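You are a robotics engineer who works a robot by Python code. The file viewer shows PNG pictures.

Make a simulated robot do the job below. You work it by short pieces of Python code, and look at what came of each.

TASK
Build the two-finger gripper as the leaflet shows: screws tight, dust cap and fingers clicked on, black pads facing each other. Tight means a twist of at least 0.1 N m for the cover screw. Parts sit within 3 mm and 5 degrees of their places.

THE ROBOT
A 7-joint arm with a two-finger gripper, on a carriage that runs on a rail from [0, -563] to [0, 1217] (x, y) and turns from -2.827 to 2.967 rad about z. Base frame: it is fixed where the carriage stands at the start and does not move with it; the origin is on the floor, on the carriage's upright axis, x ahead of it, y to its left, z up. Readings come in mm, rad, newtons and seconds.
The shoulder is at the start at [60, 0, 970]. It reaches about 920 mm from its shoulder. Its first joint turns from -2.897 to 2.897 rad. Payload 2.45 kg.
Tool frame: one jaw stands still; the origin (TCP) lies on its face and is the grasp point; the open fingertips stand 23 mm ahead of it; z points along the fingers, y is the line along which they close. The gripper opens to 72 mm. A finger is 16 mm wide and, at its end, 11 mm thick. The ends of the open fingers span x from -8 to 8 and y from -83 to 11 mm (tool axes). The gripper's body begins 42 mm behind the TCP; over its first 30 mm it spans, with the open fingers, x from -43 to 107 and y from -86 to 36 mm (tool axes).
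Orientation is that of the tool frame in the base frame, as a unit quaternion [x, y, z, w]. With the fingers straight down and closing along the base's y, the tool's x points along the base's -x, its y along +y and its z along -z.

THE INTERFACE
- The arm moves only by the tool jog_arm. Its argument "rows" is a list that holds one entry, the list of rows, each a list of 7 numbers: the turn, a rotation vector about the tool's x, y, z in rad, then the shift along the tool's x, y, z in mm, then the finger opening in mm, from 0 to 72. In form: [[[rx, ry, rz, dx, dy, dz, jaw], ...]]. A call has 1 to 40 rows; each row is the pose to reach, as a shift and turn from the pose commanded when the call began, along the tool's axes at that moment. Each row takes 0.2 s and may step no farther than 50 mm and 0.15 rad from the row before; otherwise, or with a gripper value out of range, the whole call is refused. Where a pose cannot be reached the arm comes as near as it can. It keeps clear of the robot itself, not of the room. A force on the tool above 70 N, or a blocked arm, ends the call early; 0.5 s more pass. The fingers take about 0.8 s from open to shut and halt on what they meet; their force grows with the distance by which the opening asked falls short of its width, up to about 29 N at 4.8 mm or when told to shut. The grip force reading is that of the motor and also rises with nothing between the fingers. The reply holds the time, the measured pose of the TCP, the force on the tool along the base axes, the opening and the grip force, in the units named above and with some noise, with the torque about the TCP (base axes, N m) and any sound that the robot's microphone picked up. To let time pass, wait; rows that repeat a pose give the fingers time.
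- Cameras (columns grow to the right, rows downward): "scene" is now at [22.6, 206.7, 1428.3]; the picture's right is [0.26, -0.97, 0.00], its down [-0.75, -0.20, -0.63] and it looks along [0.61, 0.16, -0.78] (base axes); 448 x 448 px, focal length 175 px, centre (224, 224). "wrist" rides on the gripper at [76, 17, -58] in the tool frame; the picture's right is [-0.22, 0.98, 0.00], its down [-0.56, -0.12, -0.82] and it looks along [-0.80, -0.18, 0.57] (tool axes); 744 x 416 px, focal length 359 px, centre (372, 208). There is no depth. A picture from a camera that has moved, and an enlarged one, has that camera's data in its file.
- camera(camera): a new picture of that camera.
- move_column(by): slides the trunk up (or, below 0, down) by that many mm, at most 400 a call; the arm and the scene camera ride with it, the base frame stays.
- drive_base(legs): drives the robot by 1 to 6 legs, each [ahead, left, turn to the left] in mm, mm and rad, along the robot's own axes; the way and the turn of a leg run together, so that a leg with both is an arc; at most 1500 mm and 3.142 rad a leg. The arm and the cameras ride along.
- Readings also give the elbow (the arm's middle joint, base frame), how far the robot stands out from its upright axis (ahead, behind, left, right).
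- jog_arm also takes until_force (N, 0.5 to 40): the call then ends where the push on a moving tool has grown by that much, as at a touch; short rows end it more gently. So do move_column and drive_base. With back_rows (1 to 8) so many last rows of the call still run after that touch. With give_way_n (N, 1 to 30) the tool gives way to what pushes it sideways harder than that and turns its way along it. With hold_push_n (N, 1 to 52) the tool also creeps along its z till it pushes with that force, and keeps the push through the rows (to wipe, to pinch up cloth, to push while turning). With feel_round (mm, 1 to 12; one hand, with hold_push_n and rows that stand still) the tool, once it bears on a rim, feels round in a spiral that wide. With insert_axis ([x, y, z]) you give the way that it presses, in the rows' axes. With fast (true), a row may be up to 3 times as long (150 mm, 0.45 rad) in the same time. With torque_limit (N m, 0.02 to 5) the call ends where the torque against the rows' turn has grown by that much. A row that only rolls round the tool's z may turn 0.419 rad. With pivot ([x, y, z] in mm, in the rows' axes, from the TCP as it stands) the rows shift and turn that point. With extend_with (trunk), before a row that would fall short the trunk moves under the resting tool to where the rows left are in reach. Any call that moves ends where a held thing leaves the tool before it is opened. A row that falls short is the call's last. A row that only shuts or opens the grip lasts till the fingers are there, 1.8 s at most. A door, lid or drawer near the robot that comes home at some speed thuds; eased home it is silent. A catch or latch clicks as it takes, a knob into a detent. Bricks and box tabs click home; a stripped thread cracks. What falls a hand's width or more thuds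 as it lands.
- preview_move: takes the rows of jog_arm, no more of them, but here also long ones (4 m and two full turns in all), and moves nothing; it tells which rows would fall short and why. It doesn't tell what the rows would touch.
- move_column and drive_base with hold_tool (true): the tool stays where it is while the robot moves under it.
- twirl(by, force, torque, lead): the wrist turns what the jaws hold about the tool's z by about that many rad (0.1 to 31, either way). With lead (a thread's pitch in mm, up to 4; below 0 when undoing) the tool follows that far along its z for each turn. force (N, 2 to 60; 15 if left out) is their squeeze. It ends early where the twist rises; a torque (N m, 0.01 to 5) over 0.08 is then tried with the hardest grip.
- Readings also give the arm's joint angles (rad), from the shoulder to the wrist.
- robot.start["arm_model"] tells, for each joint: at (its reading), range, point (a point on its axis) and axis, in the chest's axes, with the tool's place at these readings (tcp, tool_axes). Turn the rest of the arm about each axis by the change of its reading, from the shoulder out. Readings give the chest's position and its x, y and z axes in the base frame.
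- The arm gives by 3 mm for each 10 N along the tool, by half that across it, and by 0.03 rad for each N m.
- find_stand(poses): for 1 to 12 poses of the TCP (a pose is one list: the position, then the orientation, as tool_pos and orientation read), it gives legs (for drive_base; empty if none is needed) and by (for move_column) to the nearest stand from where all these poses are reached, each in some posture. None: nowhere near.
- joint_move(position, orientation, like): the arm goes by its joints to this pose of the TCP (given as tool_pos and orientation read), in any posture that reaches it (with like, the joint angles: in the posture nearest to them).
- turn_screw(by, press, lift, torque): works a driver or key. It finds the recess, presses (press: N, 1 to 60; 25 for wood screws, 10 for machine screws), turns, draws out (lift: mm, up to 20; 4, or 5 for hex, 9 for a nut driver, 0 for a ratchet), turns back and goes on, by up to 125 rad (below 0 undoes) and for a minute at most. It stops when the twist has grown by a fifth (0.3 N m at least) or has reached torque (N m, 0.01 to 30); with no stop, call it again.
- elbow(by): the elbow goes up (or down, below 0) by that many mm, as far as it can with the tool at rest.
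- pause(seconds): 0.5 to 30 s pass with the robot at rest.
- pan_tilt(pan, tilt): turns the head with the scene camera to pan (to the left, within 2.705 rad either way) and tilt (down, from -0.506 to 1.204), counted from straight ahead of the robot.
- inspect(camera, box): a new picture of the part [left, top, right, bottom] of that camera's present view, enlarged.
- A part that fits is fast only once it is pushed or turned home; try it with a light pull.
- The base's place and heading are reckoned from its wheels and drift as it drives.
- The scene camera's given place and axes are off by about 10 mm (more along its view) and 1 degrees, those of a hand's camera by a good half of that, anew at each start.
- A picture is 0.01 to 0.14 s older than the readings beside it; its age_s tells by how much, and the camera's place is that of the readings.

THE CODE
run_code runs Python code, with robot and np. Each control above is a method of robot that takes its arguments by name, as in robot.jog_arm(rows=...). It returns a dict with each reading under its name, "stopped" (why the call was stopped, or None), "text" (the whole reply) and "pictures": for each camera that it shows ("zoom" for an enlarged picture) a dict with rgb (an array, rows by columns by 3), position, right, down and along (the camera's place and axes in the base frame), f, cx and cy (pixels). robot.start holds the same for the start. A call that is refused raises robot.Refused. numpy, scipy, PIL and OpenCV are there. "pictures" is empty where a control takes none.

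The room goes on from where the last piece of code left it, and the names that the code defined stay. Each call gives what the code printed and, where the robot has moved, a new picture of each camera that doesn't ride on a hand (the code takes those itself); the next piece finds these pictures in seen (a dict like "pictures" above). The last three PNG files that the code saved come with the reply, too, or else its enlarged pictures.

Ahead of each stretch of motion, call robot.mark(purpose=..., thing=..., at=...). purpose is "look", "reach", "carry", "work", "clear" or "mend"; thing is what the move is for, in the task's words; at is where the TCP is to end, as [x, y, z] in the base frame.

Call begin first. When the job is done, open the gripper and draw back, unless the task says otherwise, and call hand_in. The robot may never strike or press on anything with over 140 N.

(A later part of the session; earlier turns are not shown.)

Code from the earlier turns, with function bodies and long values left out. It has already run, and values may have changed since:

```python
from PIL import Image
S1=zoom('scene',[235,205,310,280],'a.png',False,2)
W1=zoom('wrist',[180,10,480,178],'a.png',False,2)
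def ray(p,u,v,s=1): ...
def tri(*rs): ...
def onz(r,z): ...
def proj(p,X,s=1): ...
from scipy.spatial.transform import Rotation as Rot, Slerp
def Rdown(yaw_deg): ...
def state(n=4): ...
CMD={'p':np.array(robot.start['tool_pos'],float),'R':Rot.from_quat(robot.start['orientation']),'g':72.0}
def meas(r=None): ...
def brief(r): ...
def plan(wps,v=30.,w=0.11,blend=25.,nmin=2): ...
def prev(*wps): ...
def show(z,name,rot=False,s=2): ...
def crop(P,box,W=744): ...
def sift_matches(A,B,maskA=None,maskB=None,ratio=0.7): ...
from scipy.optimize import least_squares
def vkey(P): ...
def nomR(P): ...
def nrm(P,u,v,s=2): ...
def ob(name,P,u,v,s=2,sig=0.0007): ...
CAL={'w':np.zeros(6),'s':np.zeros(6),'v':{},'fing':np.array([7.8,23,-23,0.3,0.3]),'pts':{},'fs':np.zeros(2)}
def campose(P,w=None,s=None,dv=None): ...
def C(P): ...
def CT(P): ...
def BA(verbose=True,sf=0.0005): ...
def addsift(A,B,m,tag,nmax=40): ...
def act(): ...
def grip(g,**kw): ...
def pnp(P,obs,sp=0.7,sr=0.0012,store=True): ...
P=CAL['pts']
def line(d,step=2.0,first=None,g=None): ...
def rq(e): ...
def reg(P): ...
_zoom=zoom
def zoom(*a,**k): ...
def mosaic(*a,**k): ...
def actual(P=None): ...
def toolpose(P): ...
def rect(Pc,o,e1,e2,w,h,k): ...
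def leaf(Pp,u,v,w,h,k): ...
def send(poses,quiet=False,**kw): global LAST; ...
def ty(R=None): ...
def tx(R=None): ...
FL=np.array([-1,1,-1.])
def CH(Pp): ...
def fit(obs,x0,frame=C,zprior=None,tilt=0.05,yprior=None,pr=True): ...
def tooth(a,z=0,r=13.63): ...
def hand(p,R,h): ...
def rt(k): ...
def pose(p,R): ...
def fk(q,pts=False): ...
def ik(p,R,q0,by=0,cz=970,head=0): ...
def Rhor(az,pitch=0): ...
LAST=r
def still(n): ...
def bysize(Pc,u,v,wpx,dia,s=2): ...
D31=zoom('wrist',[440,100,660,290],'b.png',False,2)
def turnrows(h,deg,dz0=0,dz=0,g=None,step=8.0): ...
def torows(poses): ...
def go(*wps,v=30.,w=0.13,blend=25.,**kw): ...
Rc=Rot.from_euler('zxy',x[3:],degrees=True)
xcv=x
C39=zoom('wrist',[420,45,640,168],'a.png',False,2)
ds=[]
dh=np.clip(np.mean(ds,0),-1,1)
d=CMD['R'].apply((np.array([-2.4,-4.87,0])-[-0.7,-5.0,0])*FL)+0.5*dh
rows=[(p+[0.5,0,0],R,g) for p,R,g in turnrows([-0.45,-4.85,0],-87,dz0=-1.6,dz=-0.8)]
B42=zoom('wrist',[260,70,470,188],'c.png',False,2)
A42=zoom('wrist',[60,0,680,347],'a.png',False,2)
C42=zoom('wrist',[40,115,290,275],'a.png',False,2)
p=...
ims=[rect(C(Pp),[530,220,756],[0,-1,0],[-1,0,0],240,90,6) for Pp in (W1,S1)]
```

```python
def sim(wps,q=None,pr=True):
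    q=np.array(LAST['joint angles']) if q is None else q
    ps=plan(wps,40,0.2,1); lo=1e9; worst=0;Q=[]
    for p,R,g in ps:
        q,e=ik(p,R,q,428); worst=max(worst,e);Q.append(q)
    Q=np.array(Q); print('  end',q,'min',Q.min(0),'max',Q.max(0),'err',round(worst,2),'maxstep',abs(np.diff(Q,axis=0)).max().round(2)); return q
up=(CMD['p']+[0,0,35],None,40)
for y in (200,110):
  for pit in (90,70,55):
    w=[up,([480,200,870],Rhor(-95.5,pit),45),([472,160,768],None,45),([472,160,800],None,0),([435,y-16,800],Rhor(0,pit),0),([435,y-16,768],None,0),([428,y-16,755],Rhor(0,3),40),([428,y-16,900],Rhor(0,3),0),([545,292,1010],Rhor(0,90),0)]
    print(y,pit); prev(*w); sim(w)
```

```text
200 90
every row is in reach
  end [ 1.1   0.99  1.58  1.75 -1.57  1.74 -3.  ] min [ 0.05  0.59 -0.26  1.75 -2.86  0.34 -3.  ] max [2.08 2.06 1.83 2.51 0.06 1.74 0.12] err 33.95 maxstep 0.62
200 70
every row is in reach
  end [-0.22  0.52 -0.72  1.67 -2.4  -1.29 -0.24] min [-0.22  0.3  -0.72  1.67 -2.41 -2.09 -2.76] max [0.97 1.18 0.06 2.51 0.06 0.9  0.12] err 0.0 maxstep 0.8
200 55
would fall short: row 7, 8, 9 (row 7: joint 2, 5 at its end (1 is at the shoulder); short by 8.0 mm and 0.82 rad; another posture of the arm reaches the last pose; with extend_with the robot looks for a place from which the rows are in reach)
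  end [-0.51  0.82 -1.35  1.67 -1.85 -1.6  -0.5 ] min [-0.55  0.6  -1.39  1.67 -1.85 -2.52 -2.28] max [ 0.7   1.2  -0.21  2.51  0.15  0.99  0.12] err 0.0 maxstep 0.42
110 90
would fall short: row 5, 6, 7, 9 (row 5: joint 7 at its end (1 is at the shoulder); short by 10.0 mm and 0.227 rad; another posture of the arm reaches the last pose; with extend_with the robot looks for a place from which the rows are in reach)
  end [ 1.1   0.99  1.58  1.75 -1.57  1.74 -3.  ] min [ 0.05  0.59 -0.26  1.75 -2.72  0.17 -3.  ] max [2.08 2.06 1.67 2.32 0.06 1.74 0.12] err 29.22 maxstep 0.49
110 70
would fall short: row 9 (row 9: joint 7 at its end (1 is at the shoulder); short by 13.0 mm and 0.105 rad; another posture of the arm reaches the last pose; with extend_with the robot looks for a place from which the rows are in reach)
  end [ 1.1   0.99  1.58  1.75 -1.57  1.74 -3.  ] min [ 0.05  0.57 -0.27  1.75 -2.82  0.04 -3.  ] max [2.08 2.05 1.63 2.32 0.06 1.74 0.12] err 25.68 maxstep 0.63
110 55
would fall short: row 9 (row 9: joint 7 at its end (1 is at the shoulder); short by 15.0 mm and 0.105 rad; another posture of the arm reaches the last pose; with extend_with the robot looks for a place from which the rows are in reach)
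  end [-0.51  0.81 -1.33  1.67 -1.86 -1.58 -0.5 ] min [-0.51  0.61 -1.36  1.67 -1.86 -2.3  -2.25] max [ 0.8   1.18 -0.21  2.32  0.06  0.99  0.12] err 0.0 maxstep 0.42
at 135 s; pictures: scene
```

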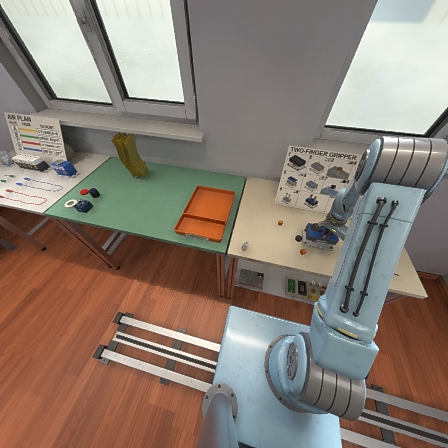

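```python
R=Rdown(-95.5); tgt=np.array([485.1,149.0,812])+18*ty(R)+[1,0,0]
prev(up,(tgt+[0,0,50],R,45),(tgt-[0,0,44],R,45),(tgt,R,0),([440,119,812],Rdown(0),0),([440,119,768],Rdown(0),0))
robot.mark(purpose='clear',thing='second cover screw',at=[550,311,868])
p=CMD['p'].copy()
send([(p+[0,0.4,-0.6],CMD['R'],17)])
A43=zoom('wrist',[280,60,620,250],'c.png',False,2)
robot.mark(purpose='reach',thing='screwdriver',at=[tgt[0],tgt[1],768])
p=CMD['p'].copy()
go((p+1.2*ty()+[0,0,5],None,18),(p+1.2*ty()+[0,0,24],None,20),(tgt+[4,20,45],R,44),(tgt,R,44),blend=8)
act()
A44=zoom('wrist',[0,0,744,416],'a.png',False,2)
```

```text
every row is in reach
t 135.1 pos [548.5 310.1 837.6] cmd [549.82 309.29 837.66] rot err [ 0.27 -0.24 -0.18] F [0.9, 3.4, 0.3] M [0.06, -0.04, -0.05] gap 16.9 gf 0.1 stop None
    joint angles: [0.063, 0.693, -0.246, 1.847, 0.084, 0.735, 0.12] | joints allow a turn about the tool's z of: [4.712, -4.014]
t 138.0 pos [501.9 148.8 812.4] cmd [504.02 147.27 812.  ] rot err [ 0.08 -0.08 -0.01] F [-0.8, -0.8, -0.6] M [0.01, -0.03, 0.03] gap 43.0 gf 0.0 stop None
    joint angles: [0.264, 0.81, -0.442, 1.772, 0.312, 0.791, 0.461] | joints allow a turn about the tool's z of: [4.014, -4.538]
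actual [501.96 148.99 812.43] off [-2.06  1.71  0.43] rot [ 0.03 -0.01  0.05]
at 138 s; pictures: scene, c.png, a.png
```

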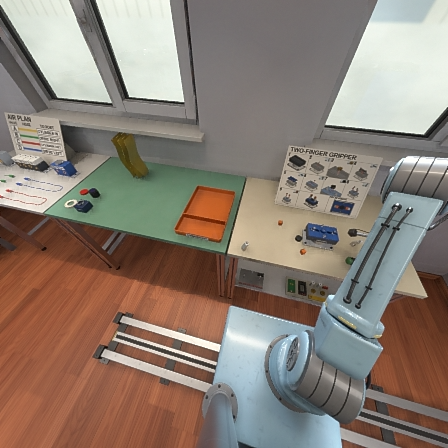

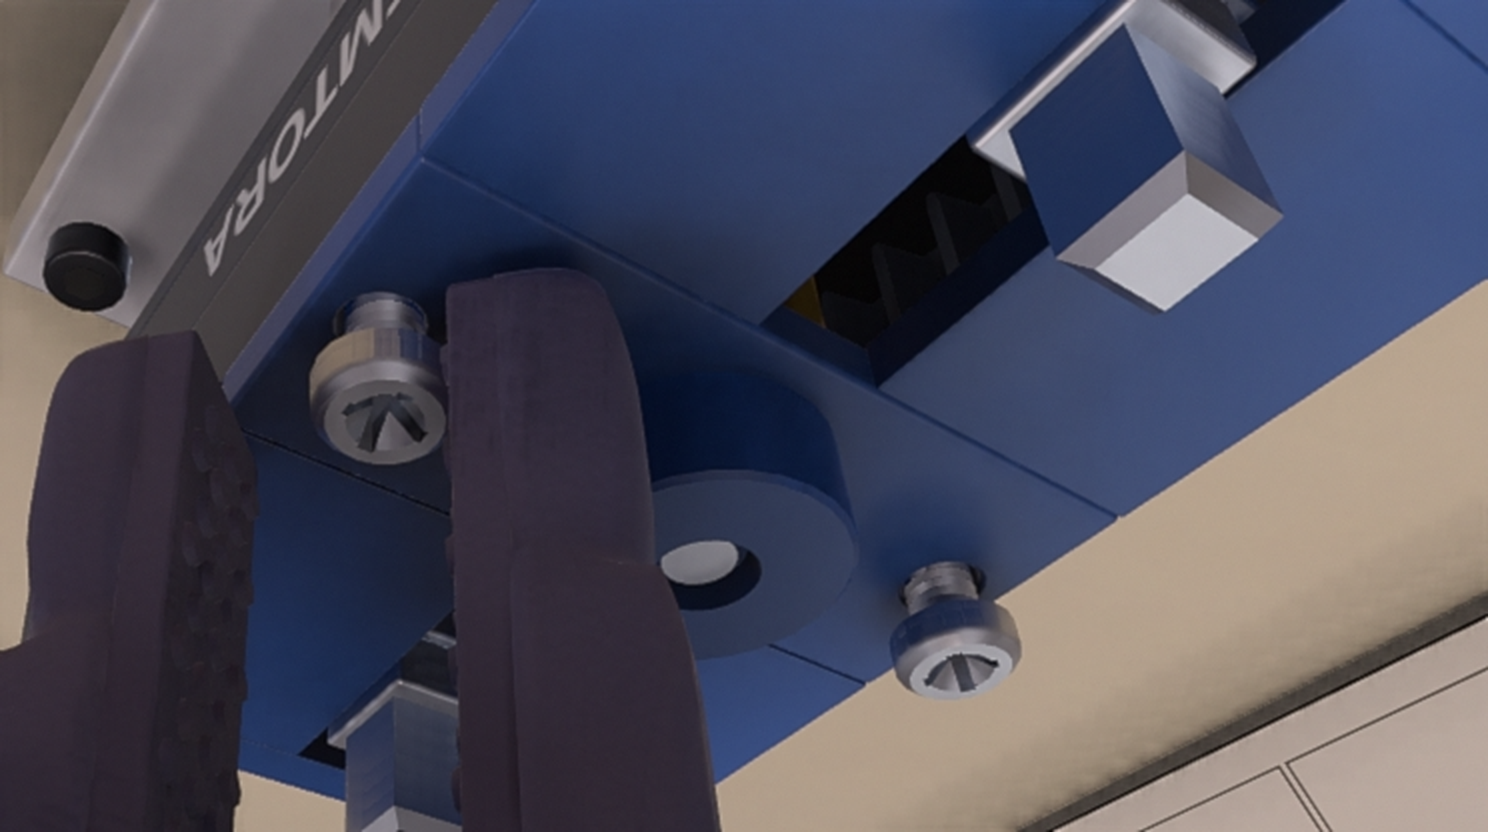

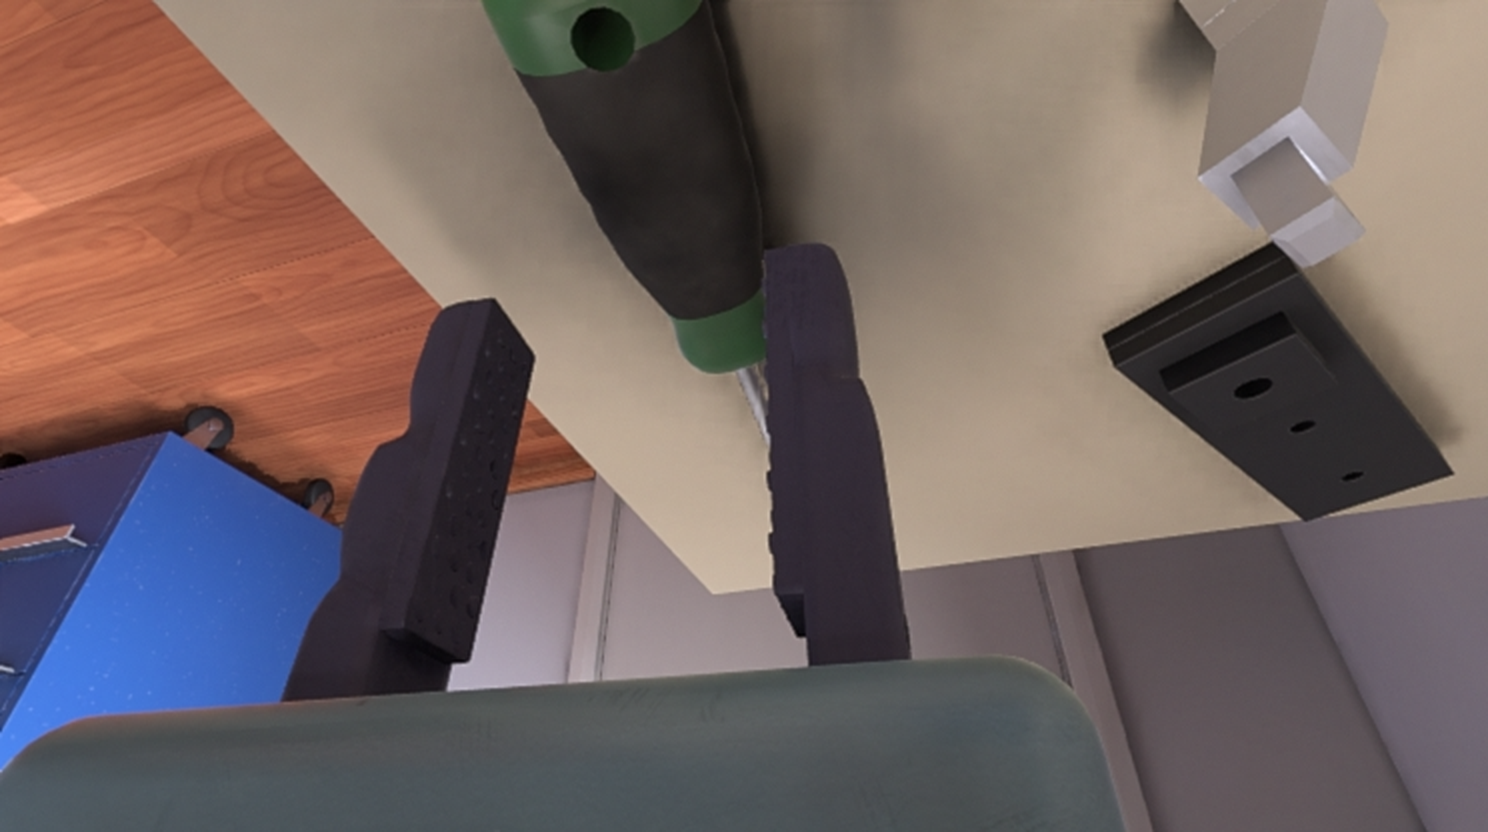

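```python
c=CH(A44)
print('hole',onz(ray(c,603,39,2),770.7-812.4), onz(ray(C(A44),603,39,2),770.7))
for uv in [(514,70),(575,175),(596,220),(630,270),(712,20),(738,110),(760,200)]: print(uv,onz(ray(c,*uv,2),754.5-812.4))
print('shaft',onz(ray(c,748,372,2),749-812.4),onz(ray(c,768,425,2),746-812.4))
```

```text
hole [-34.39 -16.93 -41.7 ] [488.36 184.83 770.7 ]
(514, 70) [-25.46 -38.39 -57.9 ]
(575, 175) [ -3.74 -36.72 -57.9 ]
(596, 220) [  7.32 -36.88 -57.9 ]
(630, 270) [ 21.89 -34.79 -57.9 ]
(712, 20) [-26.11  -3.58 -57.9 ]
(738, 110) [-10.05  -2.99 -57.9 ]
(760, 200) [  9.81  -3.03 -57.9 ]
shaft [ 69.2  -18.36 -63.4 ] [ 99.64 -18.62 -66.4 ]
at 138 s; pictures: none, as the robot has not moved
```

```python
tgt=CMD['p']+[0,0,768-812.4]-1.6*ty()
go((tgt+[0,0,12]+1.2*ty(),None,42),(tgt,None,42),v=18,blend=5)
r=grip(0); DRV0=(CMD['p'].copy(),CMD['R'])
A45=zoom('wrist',[0,0,744,416],'b.png',False,2)
robot.mark(purpose='carry',thing='screwdriver',at=[441,118,768])
p=CMD['p'].copy(); t2=np.array([441.5,118,p[2]])
go((p+[0,0,38],None,0),(t2+[0,0,40],Rdown(0),0),(t2+[0,0,4],Rdown(0),0),blend=8)
r=send(line([0,0,-6],1.5),until_force=3)
act()
A46=zoom('wrist',[0,0,744,416],'a.png',False,2)
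```

```text
t 139.4 pos [500.6 147.8 767.5] cmd [502.42 147.43 767.6 ] rot err [ 0.08 -0.08 -0.09] F [0.2, -0.2, -0.6] M [-0.01, 0.01, 0.0] gap 43.0 gf 0.0 stop None
    joint angles: [0.295, 0.887, -0.394, 1.775, 0.384, 0.691, 0.45] | joints allow a turn about the tool's z of: [4.014, -4.538]
t 140.2 pos [501.5 148.3 766.9] cmd [502.42 147.43 767.6 ] rot err [ 0.08 -0.08 -0.09] F [-0.5, -0.5, 0.6] M [0.03, -0.02, -0.01] gap 32.8 gf 28.9 stop None
    mean force: [-0.23, 0.21, 0.1] | joint angles: [0.295, 0.887, -0.396, 1.775, 0.384, 0.693, 0.45] | joints allow a turn about the tool's z of: [4.014, -4.538]
t 144.3 pos [440.8 119.8 770.6] cmd [441.5 118.  771.6] rot err [ 0.    0.   -0.23] F [-0.5, -0.8, -1.3] M [-0.02, 0.05, -0.01] gap 32.6 gf 29.0 stop None
    joint angles: [0.695, 0.792, 0.019, 1.897, -0.168, 0.527, -0.784] | joints allow a turn about the tool's z of: [5.934, -2.967]
t 145.8 pos [439.6 119.  768.3] cmd [441.5 118.  768.6] rot err [ 0.    0.   -0.23] F [0.4, -0.4, -0.4] M [0.01, -0.01, -0.03] gap 32.6 gf 29.2 stop stopped in row 4: the force on the tool changed by as much as was asked; the commanded pose now lies on the row's line, as far along as the tool got
    joint angles: [0.696, 0.801, 0.019, 1.895, -0.166, 0.517, -0.782] | joints allow a turn about the tool's z of: [5.934, -2.967] | stopped in row 4: the force on the tool changed by as much as was asked; the commanded pose now lies on the row's line, as far along as the tool got
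actual [439.24 118.22 768.09] off [-2.26  0.22 -0.51] rot [ 0.02  0.08 -0.19]
at 146 s; pictures: scene, b.png, a.png
```

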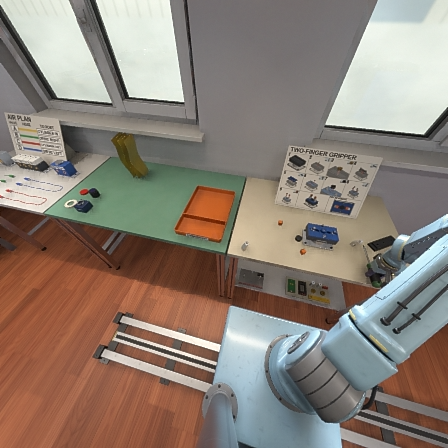

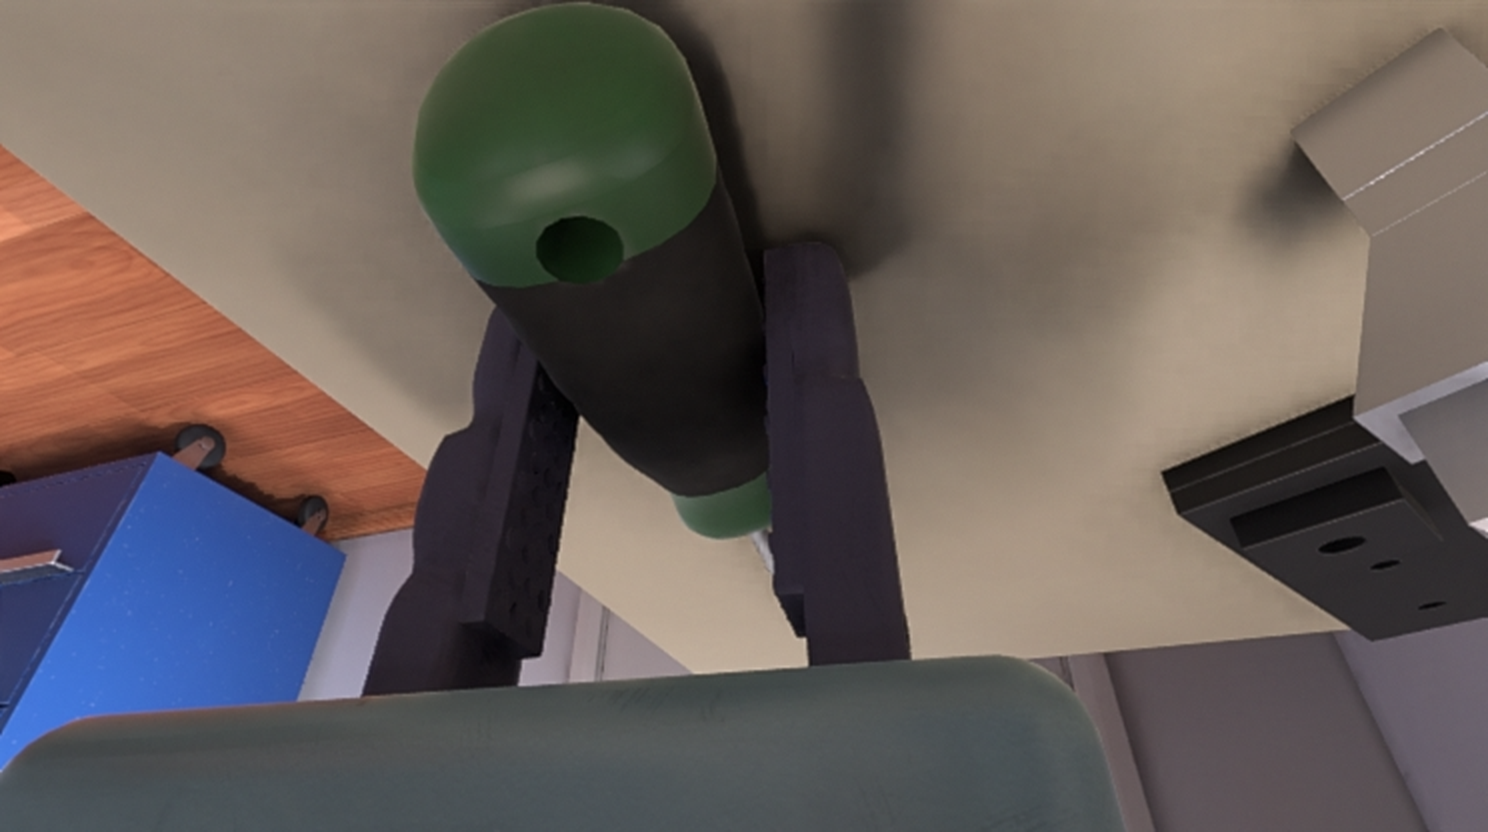

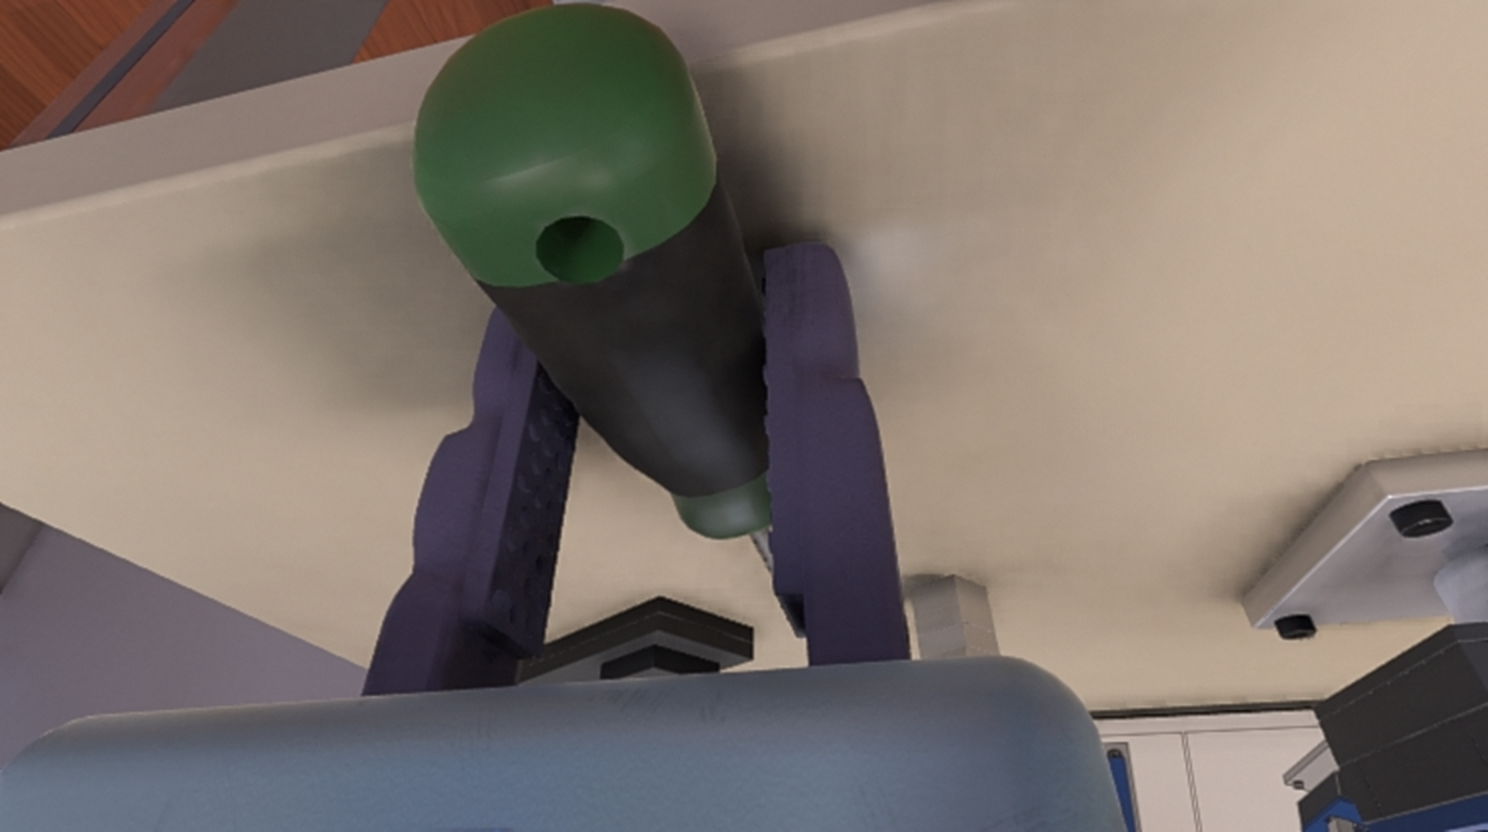

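```python
print('edge',onz(ray(C(A46),200,174,2),739.5),onz(ray(C(A46),900,22,2),739.5),'hole',onz(ray(C(A46),580,250,2),771))
DRV1=(CMD['p'].copy(),CMD['R'])
def boxpts(x,y,z,n=4): return np.array([[a,b,c] for a in np.linspace(*x,n) for b in np.linspace(*y,n) for c in np.linspace(*z,n)])
HP=np.r_[boxpts((-43,43),(-86,36),(-72,-42),6),boxpts((60,107),(-5,36),(-85,-42)),boxpts((-8,8),(0,14),(-42,23)),boxpts((-8,8),(-58,-44),(-42,23)),boxpts((-48,48),(-48,48),(-180,-72))]
def clear(p,R):
    X=p+R.apply(HP)
    dt=np.hypot(np.maximum(404-X[:,0],0),np.maximum(X[:,2]-740.2,0)).min()
    dd=np.linalg.norm(np.maximum(np.maximum([389,85,740]-X,X-[595,119,773]),0),axis=1).min()
    return dt,dd
def jpath(qs,by=428,g=44,v=32,w=0.125):
    """poses along a joint path through qs"""
    S=np.linspace(0,len(qs)-1,200); Q=np.array([[np.interp(s,range(len(qs)),np.array(qs)[:,j]) for j in range(7)] for s in S])
    return [(fk(q)[0]+[0,by,970],Rot.from_matrix(fk(q)[1]),g) for q in Q[np.linspace(0,199,14).astype(int)]]
q0,_=ik([436,119.5,812],Rdown(0),np.array(LAST['joint angles']),428)
Rg=Rhor(0,3.1); pre=np.array([352,83,761.])
q1,e=ik(pre,Rg,np.array([1.08,1.17,0.05,2.21,1.47,1.92,-0.85]),428); print(q0,q1,e)
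w=jpath([q0,q1])
for i,(p,R,g) in enumerate(w): print(p,R.apply([0,0,1]),np.array(clear(p,R)))
prev(*w,([425,84.5,756],Rg,44))
print(fk(q1,True)[2]+[0,428,970])
```

```text
edge [404.17  41.12 739.5 ] [404.9 141.1 739.5] hole [404.73 104.14 771.  ]
[ 0.7   0.7   0.02  1.92 -0.19  0.61 -0.82] [ 1.25  1.16 -0.01  2.18  1.26  1.94 -0.81] 0.00012829001023285342
[436.  119.5 812. ] [ 0. -0. -1.] [48.8  16.01]
[409.36 133.41 793.75] [-0.05  0.15 -0.99] [22.42  0.  ]
[388.14 149.98 780.33] [-0.07  0.3  -0.95] [19.63 10.12]
[372.89 167.25 771.48] [-0.05  0.45 -0.89] [22.35 10.83]
[363.2  184.18 766.49] [ 0.01  0.59 -0.81] [27.06 10.83]
[359.76 196.69 765.19] [ 0.11  0.69 -0.72] [28.08 22.21]
[360.78 204.35 766.25] [ 0.23  0.76 -0.61] [26.21 17.9 ]
[365.21 205.84 768.86] [ 0.38  0.78 -0.5 ] [23.68 14.74]
[370.71 200.28 771.61] [ 0.52  0.76 -0.39] [23.22  9.47]
[375.62 187.89 773.71] [ 0.67  0.68 -0.3 ] [23.15 11.02]
[378.09 167.69 774.28] [ 0.8   0.56 -0.21] [23.09 22.99]
[375.96 143.29 772.61] [ 0.9   0.4  -0.14] [22.79 12.28]
[368.04 115.11 768.41] [ 0.97  0.22 -0.09] [22.5  0. ]
[352.  83. 761.] [ 1.   -0.   -0.05] [31.66 13.75]
every row is in reach
[[  60.    428.    801.6 ]
 [  60.    428.    970.  ]
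 [  95.49  322.05 1018.43]
 [ 182.5    60.26 1096.22]
 [ 186.59   43.19  987.05]
 [ 170.67   83.02  770.81]
 [ 240.56   83.01  767.02]]
at 146 s; pictures: scene
```

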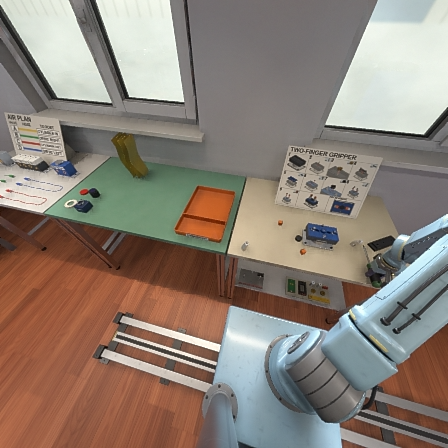

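```python
ss=np.linspace(0,1,14); B=lambda s:(1-s)**3*np.array([438,119.5,812])+3*s*(1-s)**2*np.array([420,130,832])+3*s*s*(1-s)*np.array([345,125,815])+s**3*np.array([352,83,761.])
w2=[(B(s),w[i][1],44) for i,s in enumerate(ss)]; w2[0]=(B(0),Rdown(0),44); w2[-1]=(B(1),Rg,44)
cl=np.array([clear(p,R) for p,R,g in w2]); print(cl.T)
pv=robot.preview_move(rows=[torows(w2+[(np.array([425,84.5,756]),Rg,44)])])['text']; print(pv); sim(w2)
if cl.min()>10 and pv.startswith('every'):
    robot.mark(purpose='clear',thing='screwdriver',at=[438,119.5,812])
    send([(CMD['p']+[0,0,-0.4],CMD['R'],43)])
    A47=zoom('wrist',[0,0,744,416],'b.png',False,1)
    robot.mark(purpose='reach',thing='screwdriver',at=[425,85,756])
    go((CMD['p']+[0,1.5,6],None,44),*w2,blend=5)
    act()
    A48=zoom('wrist',[0,0,744,416],'a.png',False,2)
    S7=_zoom('scene',[335,225,410,300],'c.png',False,2)
```

```text
[[48.8  44.63 40.45 38.52 43.53 49.28 55.61 55.91 54.24 51.78 47.76 42.07 36.32 31.66]
 [16.01 14.34 10.07  3.79  7.74 17.92 28.44 25.78 21.24 16.09 11.79  8.77 11.74 13.75]]
every row is in reach
  end [ 1.38  1.17  0.13  2.18  1.31  1.74 -0.76] min [ 0.7   0.72  0.02  1.72 -0.18  0.54 -0.81] max [ 1.38  1.17  0.13  2.18  1.31  1.74 -0.6 ] err 0.0 maxstep 0.16
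at 146 s; pictures: scene
```

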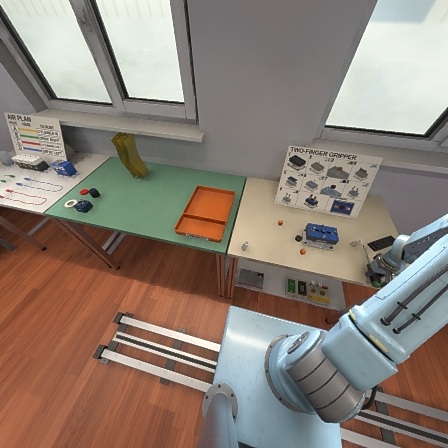

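```python
B=lambda s:(1-s)**3*np.array([438,119.5,814])+3*s*(1-s)**2*np.array([410,130,862])+3*s*s*(1-s)*np.array([332,120,812])+s**3*np.array([350,83,761.])
w2=[(B(s),w[i][1],44) for i,s in enumerate(ss)]; w2[0]=(B(0),Rdown(0),44); w2[-1]=(B(1),Rg,44)
cl=np.array([clear(p,R) for p,R,g in w2]); print(cl.T)
pv=robot.preview_move(rows=[torows(w2+[(np.array([425,84.5,756]),Rg,44)])])['text']; print(pv)
if cl.min()>10 and pv.startswith('every'):
    robot.mark(purpose='clear',thing='screwdriver',at=[438,119.5,814])
    send([(CMD['p']+[0,0,-0.4],CMD['R'],43)])
    A47=zoom('wrist',[0,0,744,416],'b.png',False,1)
    robot.mark(purpose='reach',thing='screwdriver',at=[425,85,756])
    go((CMD['p']+[0,1.5,6],None,44),*w2,blend=5)
    act()
    A48=zoom('wrist',[0,0,744,416],'a.png',False,2)
    S7=_zoom('scene',[335,225,410,300],'c.png',False,2)
```

```text
[[50.8  52.05 51.4  52.52 58.59 64.22 69.43 67.26 64.08 59.68 53.32 46.39 39.58 33.53]
 [18.01 21.56 20.53 16.85 22.78 30.64 37.82 33.78 29.16 23.62 17.62 14.91 16.07 15.73]]
every row is in reach
t 146.4 pos [440.  118.9 765.9] cmd [441.5 118.  768.2] rot err [ 0.    0.   -0.23] F [0.0, 0.3, 0.8] M [-0.01, 0.0, -0.01] gap 42.1 gf 0.0 stop None
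    joint angles: [0.696, 0.803, 0.019, 1.895, -0.166, 0.515, -0.782] | joints allow a turn about the tool's z of: [5.934, -2.967]
t 152.5 pos [347.5  82.1 759.1] cmd [350.  83. 761.] rot err [-0.25 -0.18 -0.07] F [0.2, 0.0, -0.7] M [0.02, -0.01, -0.02] gap 42.1 gf 0.0 stop None
    joint angles: [1.384, 1.175, 0.129, 2.173, 1.299, 1.752, -0.771] | joints allow a turn about the tool's z of: [4.189, -2.269]
actual [348.67  83.2  759.7 ] off [-1.33  0.2  -1.3 ] rot [-0.32 -0.2  -0.12]
at 153 s; pictures: scene, b.png, a.png, c.png
```

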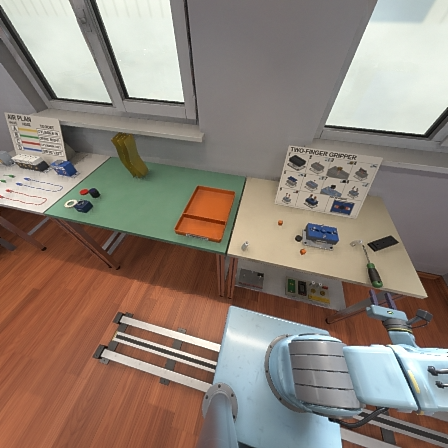

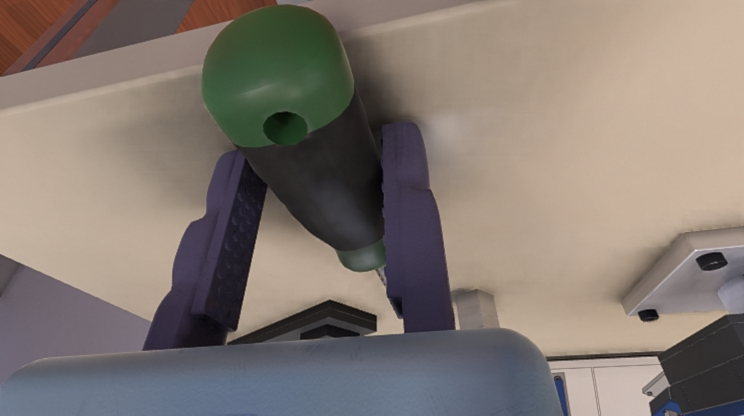

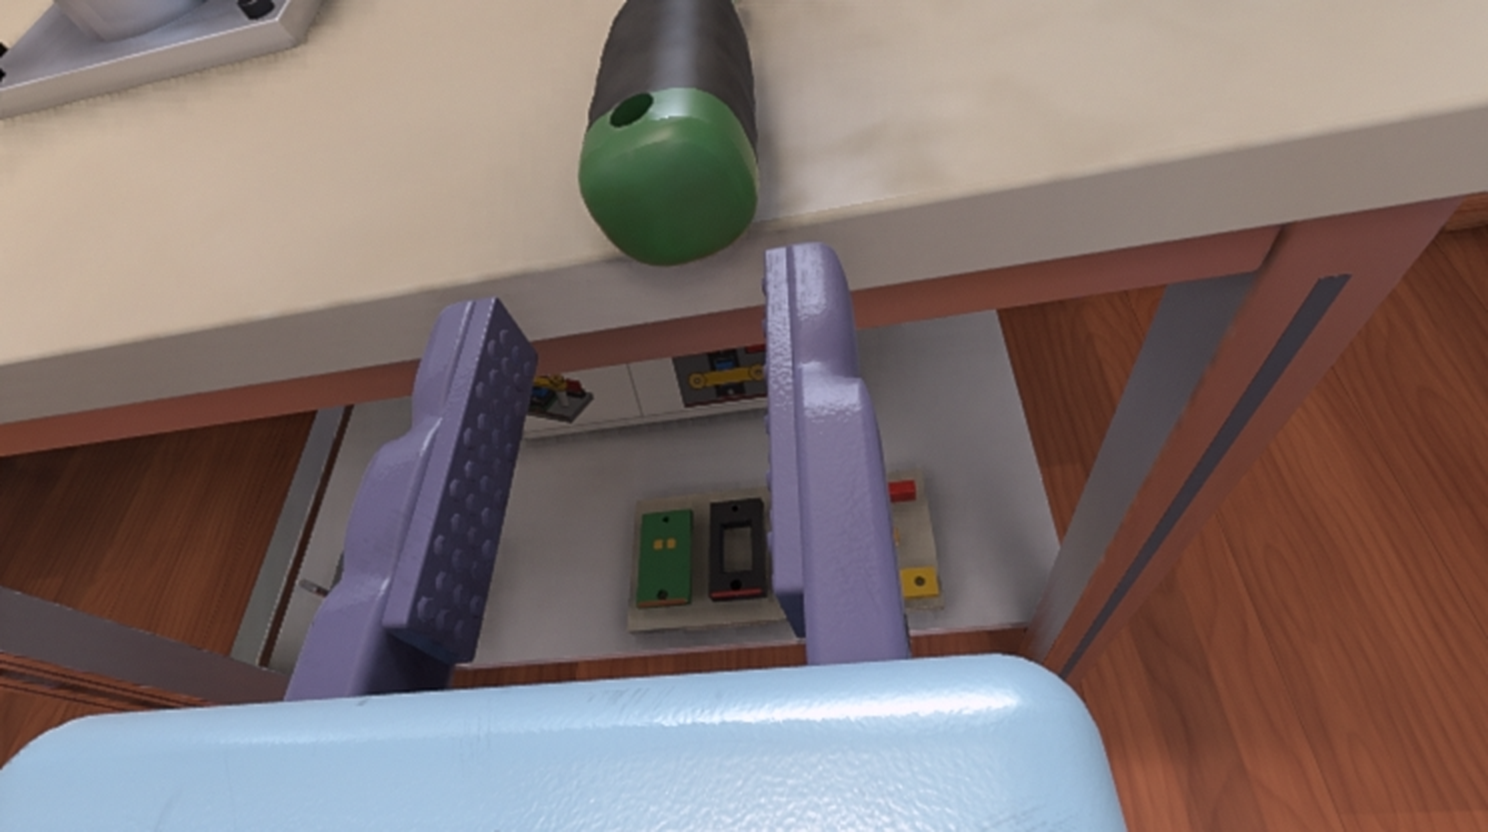

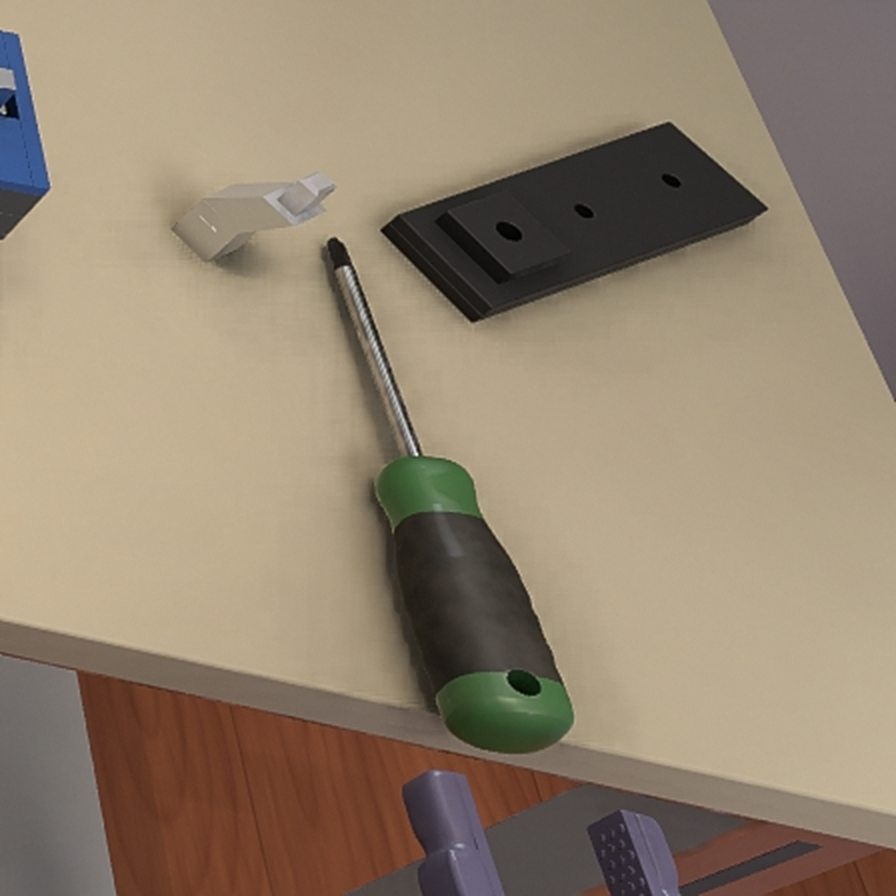

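```python
SD=np.zeros(6)
def CS(Pp,sd=None):
    sd=SD if sd is None else sd
    R=nomR(Pp)@Rot.from_rotvec(CAL['s'][3:]+sd[3:]).as_matrix(); d=dict(Pp); d.update(position=Pp['position']+CAL['s'][:3]+sd[:3],right=R[:,0],down=R[:,1],along=R[:,2]); return d
S8=_zoom('scene',[285,205,360,280],'a.png',False,3)
for n,uv in [('fA b2',(211,262)),('fingertop',(325,184)),('pin hole',(509,231)),('holder h1',(584,211)),('holder h2',(671,181))]: print(n,proj(CS(S7),P[n],2),uv)
print('hole',tri(ray(CS(S7),524,682,2),ray(C(A48),631,110,2),ray(C(A47),285,128,1)))
print('tip',onz(ray(CS(S7),333,238,2),744.8),'root',onz(ray(CS(S7),415,455,2),750))
c=C(A48)
for uv in [(579,178),(760,185),(600,60),(748,50)]: print(uv,onz(ray(c,*uv,2),755.5))
print(proj(c,[530.3,242.1,740.2],2),(297,47))
```

```text
fA b2 [205.17 261.6 ] (211, 262)
fingertop [319.35 180.37] (325, 184)
pin hole [513.96 231.75] (509, 231)
holder h1 [587.96 210.56] (584, 211)
holder h2 [674.76 179.23] (671, 181)
hole (array([404.53, 104.06, 772.03]), [0.31, 0.46, 0.54])
tip [595.58 102.02 744.8 ] root [499.03  99.96 750.  ]
(579, 178) [412.17 121.65 755.5 ]
(760, 185) [399.98  84.54 755.5 ]
(600, 60) [453.76 121.21 755.5 ]
(748, 50) [444.63  85.95 755.5 ]
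[300.3   47.65] (297, 47)
at 153 s; pictures: a.png
```

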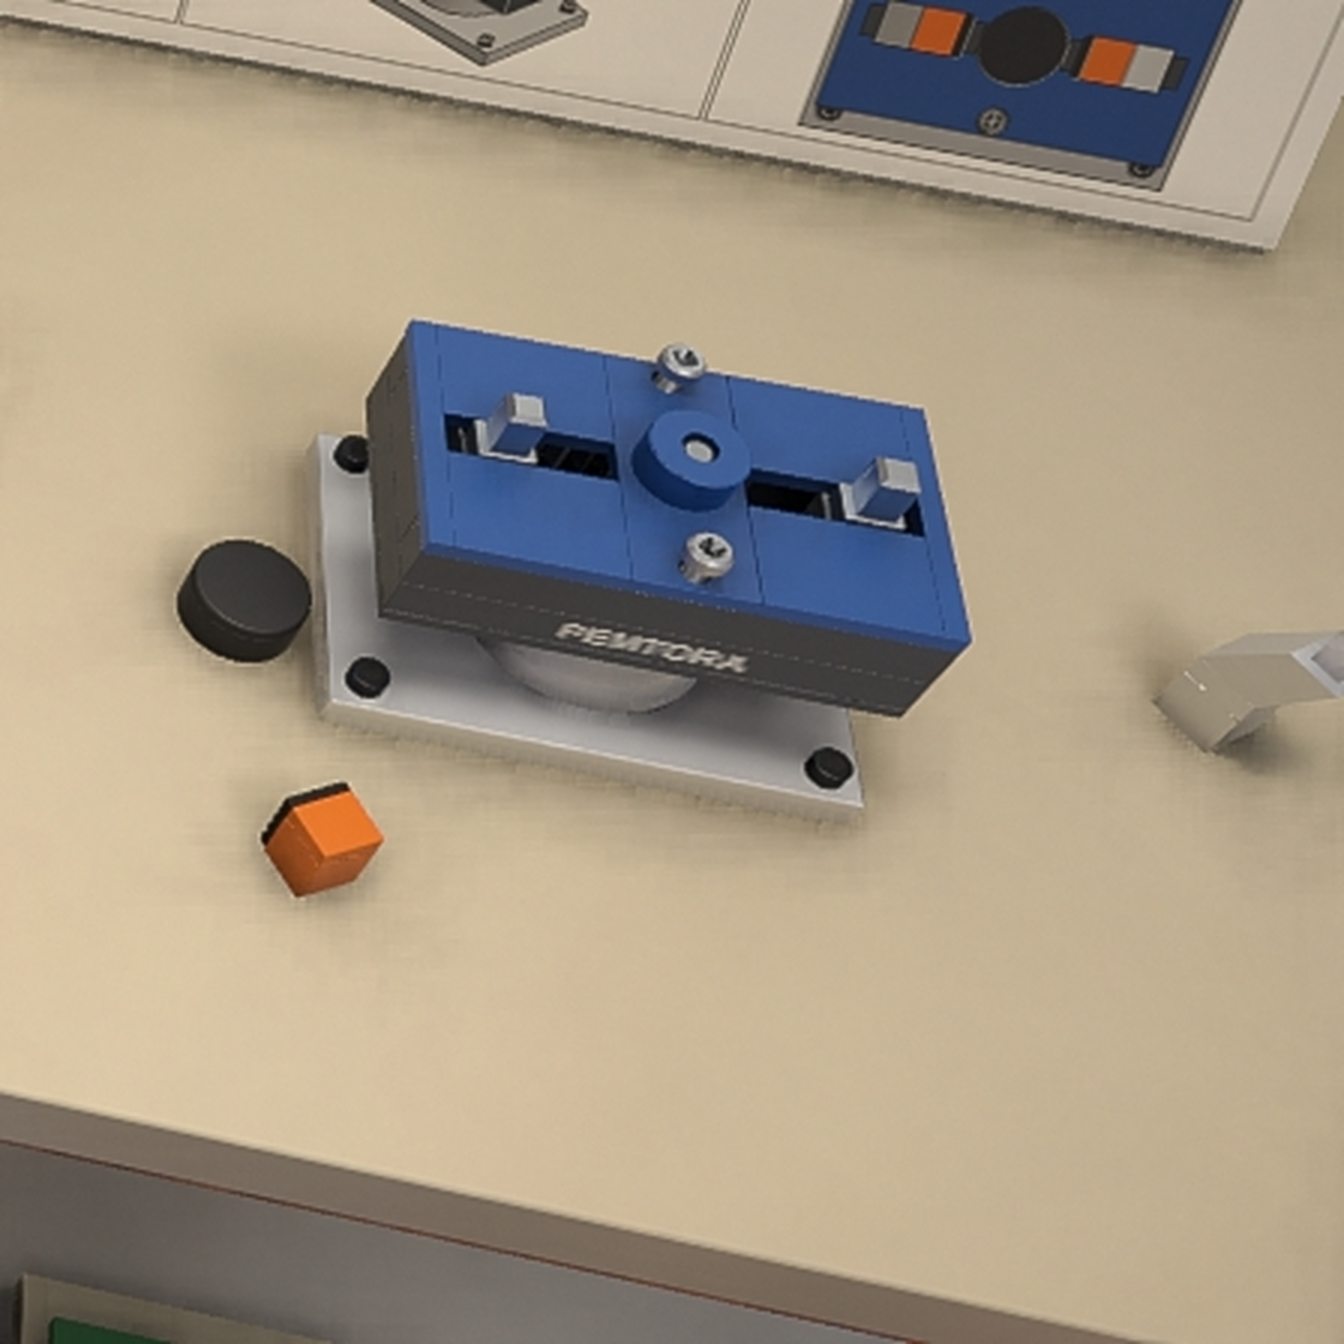

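```python
so=[([530.3,242.1,748.2],S8,864,806,3),([530.3,371.9,748.2],S8,329,699,3),([620.3,371.9,748.2],S8,317,436,3),(P['house bot FR'],S8,901,716,3),([539.3,368.8,776],S8,380,613,3),([545.23,306.8,820.2],S8,712,549,3),([605.27,306.9,819.9],S8,684,358,3),(P['fingertop'],S7,325,184,2),(P['fA b2'],S7,211,262,2)]
f=lambda sd:np.r_[np.concatenate([(proj(CS(o[1],sd),o[0],o[4])-o[2:4])/o[4]/0.5 for o in so]),sd[:3]/3,sd[3:]/0.004]
s=least_squares(f,np.zeros(6),x_scale=[1,1,1,.002,.002,.002]); SD=s.x; print(SD[:3],np.degrees(SD[3:]),s.fun)
print('tip',onz(ray(CS(S7),333,238,2),744.8),'root',onz(ray(CS(S7),415,455,2),751))
def plane(Pc,a,b,s=2):
    o,d1=ray(Pc,*a,s);_,d2=ray(Pc,*b,s);n=np.cross(d1,d2);return o,n/np.linalg.norm(n)
pl=[plane(C(W1),(72,240),(438,206)),plane(C(D31),(866,767),(620,697)),plane(C(C42),(544,785),(611,630)),plane(C(S1),(675,577),(408,491))]
for y in (0,90):
    A=np.array([[n[0],n[2]] for o,n in pl]);b=np.array([n@o-n[1]*y for o,n in pl]); sol=np.linalg.lstsq(A,b,rcond=None)[0]; print(y,sol,A@sol-b)
```

```text
[-1.65 -5.93  2.25] [ 0.02 -0.45 -0.1 ] [ 0.72  2.35 -0.59  2.3   0.41 -2.15  0.27  1.   -1.02  2.07  1.55 -2.59  2.52 -1.29 -1.87 -2.4  -1.81  0.83 -0.55 -1.98  0.75  0.08 -1.96 -0.45]
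tip [595.88 103.75 744.8 ] root [498.81 101.75 751.  ]
0 [471.06 745.2 ] [-0.04 -0.15  0.27 -0.18]
90 [478.61 751.45] [-0.08 -0.34  0.62 -0.41]
at 153 s; pictures: none, as the robot has not moved
```

```python
Rg=Rhor(0.5,4.0); off=np.array([-1.3,0.2,-1.0]); tgt=np.array([425,84.2,756.3])-off
go((tgt-55*Rg.apply([0,0,1])+[0,-1.2,0],Rg,44),(tgt-12*Rg.apply([0,0,1])+[0,-1.2,0],Rg,44),(tgt,Rg,44),v=18,blend=5)
act()
A49=zoom('wrist',[0,0,744,416],'a.png',False,2)
S9=_zoom('scene',[345,235,420,310],'c.png',False,2)
```

```text
t 154.3 pos [424.9  84.8 757.4] cmd [426.3  84.  757.3] rot err [ 0.01 -0.03 -0.34] F [-0.2, 1.0, -0.6] M [0.02, 0.02, 0.01] gap 42.1 gf 0.0 stop None
    joint angles: [1.206, 1.171, 0.148, 2.086, 1.491, 1.709, -0.681] | joints allow a turn about the tool's z of: [3.665, -2.269]
actual [426.18  85.12 758.1 ] off [-0.12  1.12  0.8 ] rot [-0.03 -0.05 -0.4 ]
at 154 s; pictures: scene, a.png, c.png
```

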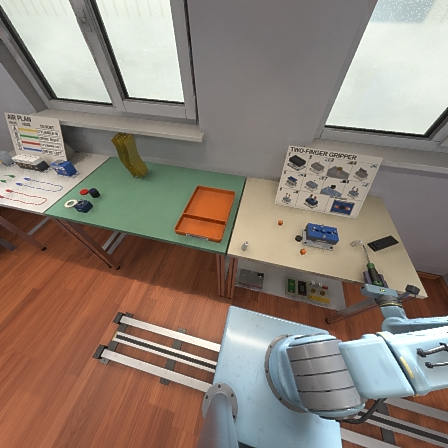

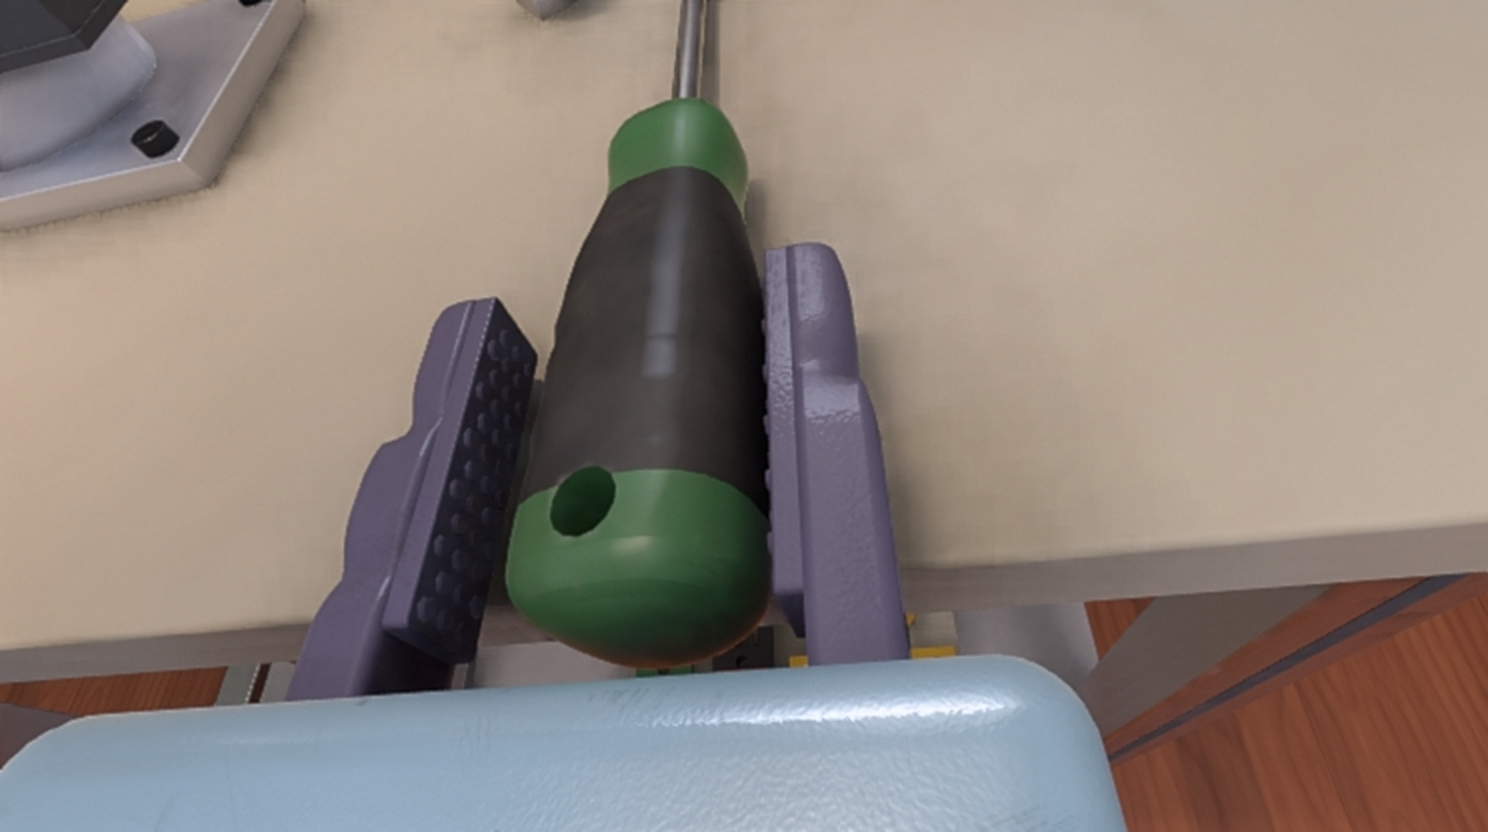

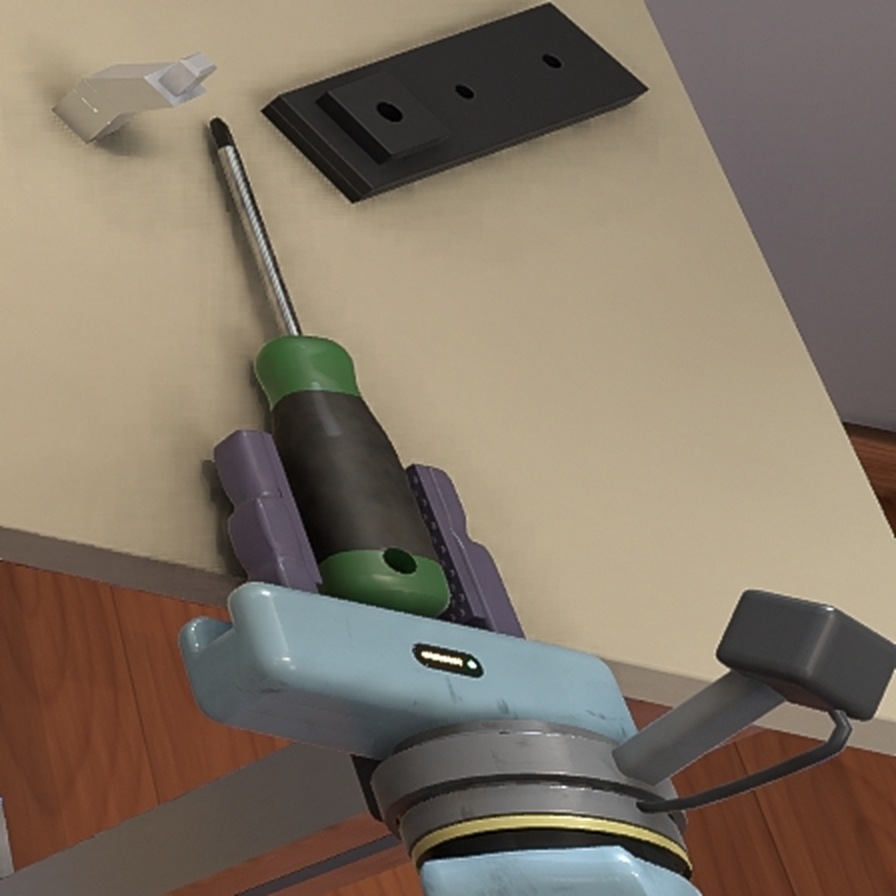

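```python
print(P['fA b2'])
p,Ra=pnp(A49,[([530.3,242.1,748.2],A49,181,160),([530.3,242.1,740.2],A49,208,187),('fA b2',A49,542,18),([404.53,104.06,771.6],A49,583,501)],sp=1.0,sr=0.002); print(p,p-CMD['p'])
print('hole in tool',Ra.inv().apply(np.array([404.53,104.06,771.6])-p),'tip in tool',Ra.inv().apply(np.array([595.9,103.7,744.8])-p),'axis',Ra.inv().apply(np.array([425,102.3,756.5])-p))
print('shaft',onz(ray(C(A49),687,96,2),750),onz(ray(C(A49),694,2,2),746.5))
print(tri(ray(C(A49),583,501,2),ray(C(A48),631,110,2)))
```

```text
[575.82 149.35 740.15]
pnp dv [-1.57 -0.95 -1.95] [ 0.02 -0.16  0.03] res [ 1.7   2.17 -0.93 -2.9  -1.54 -0.12  0.38  0.5 ]
[424.61  84.16 756.15] [-1.69  0.16 -1.15]
hole in tool [ 14.1  -19.94 -21.01] tip in tool [  0.01 -19.14 171.72] axis [  0.38 -18.14   0.41]
shaft [509.34 101.07 750.  ] [552.77 101.49 746.5 ]
(array([403.96, 103.61, 772.86]), [0.11, 0.11])
at 154 s; pictures: none, as the robot has not moved
```

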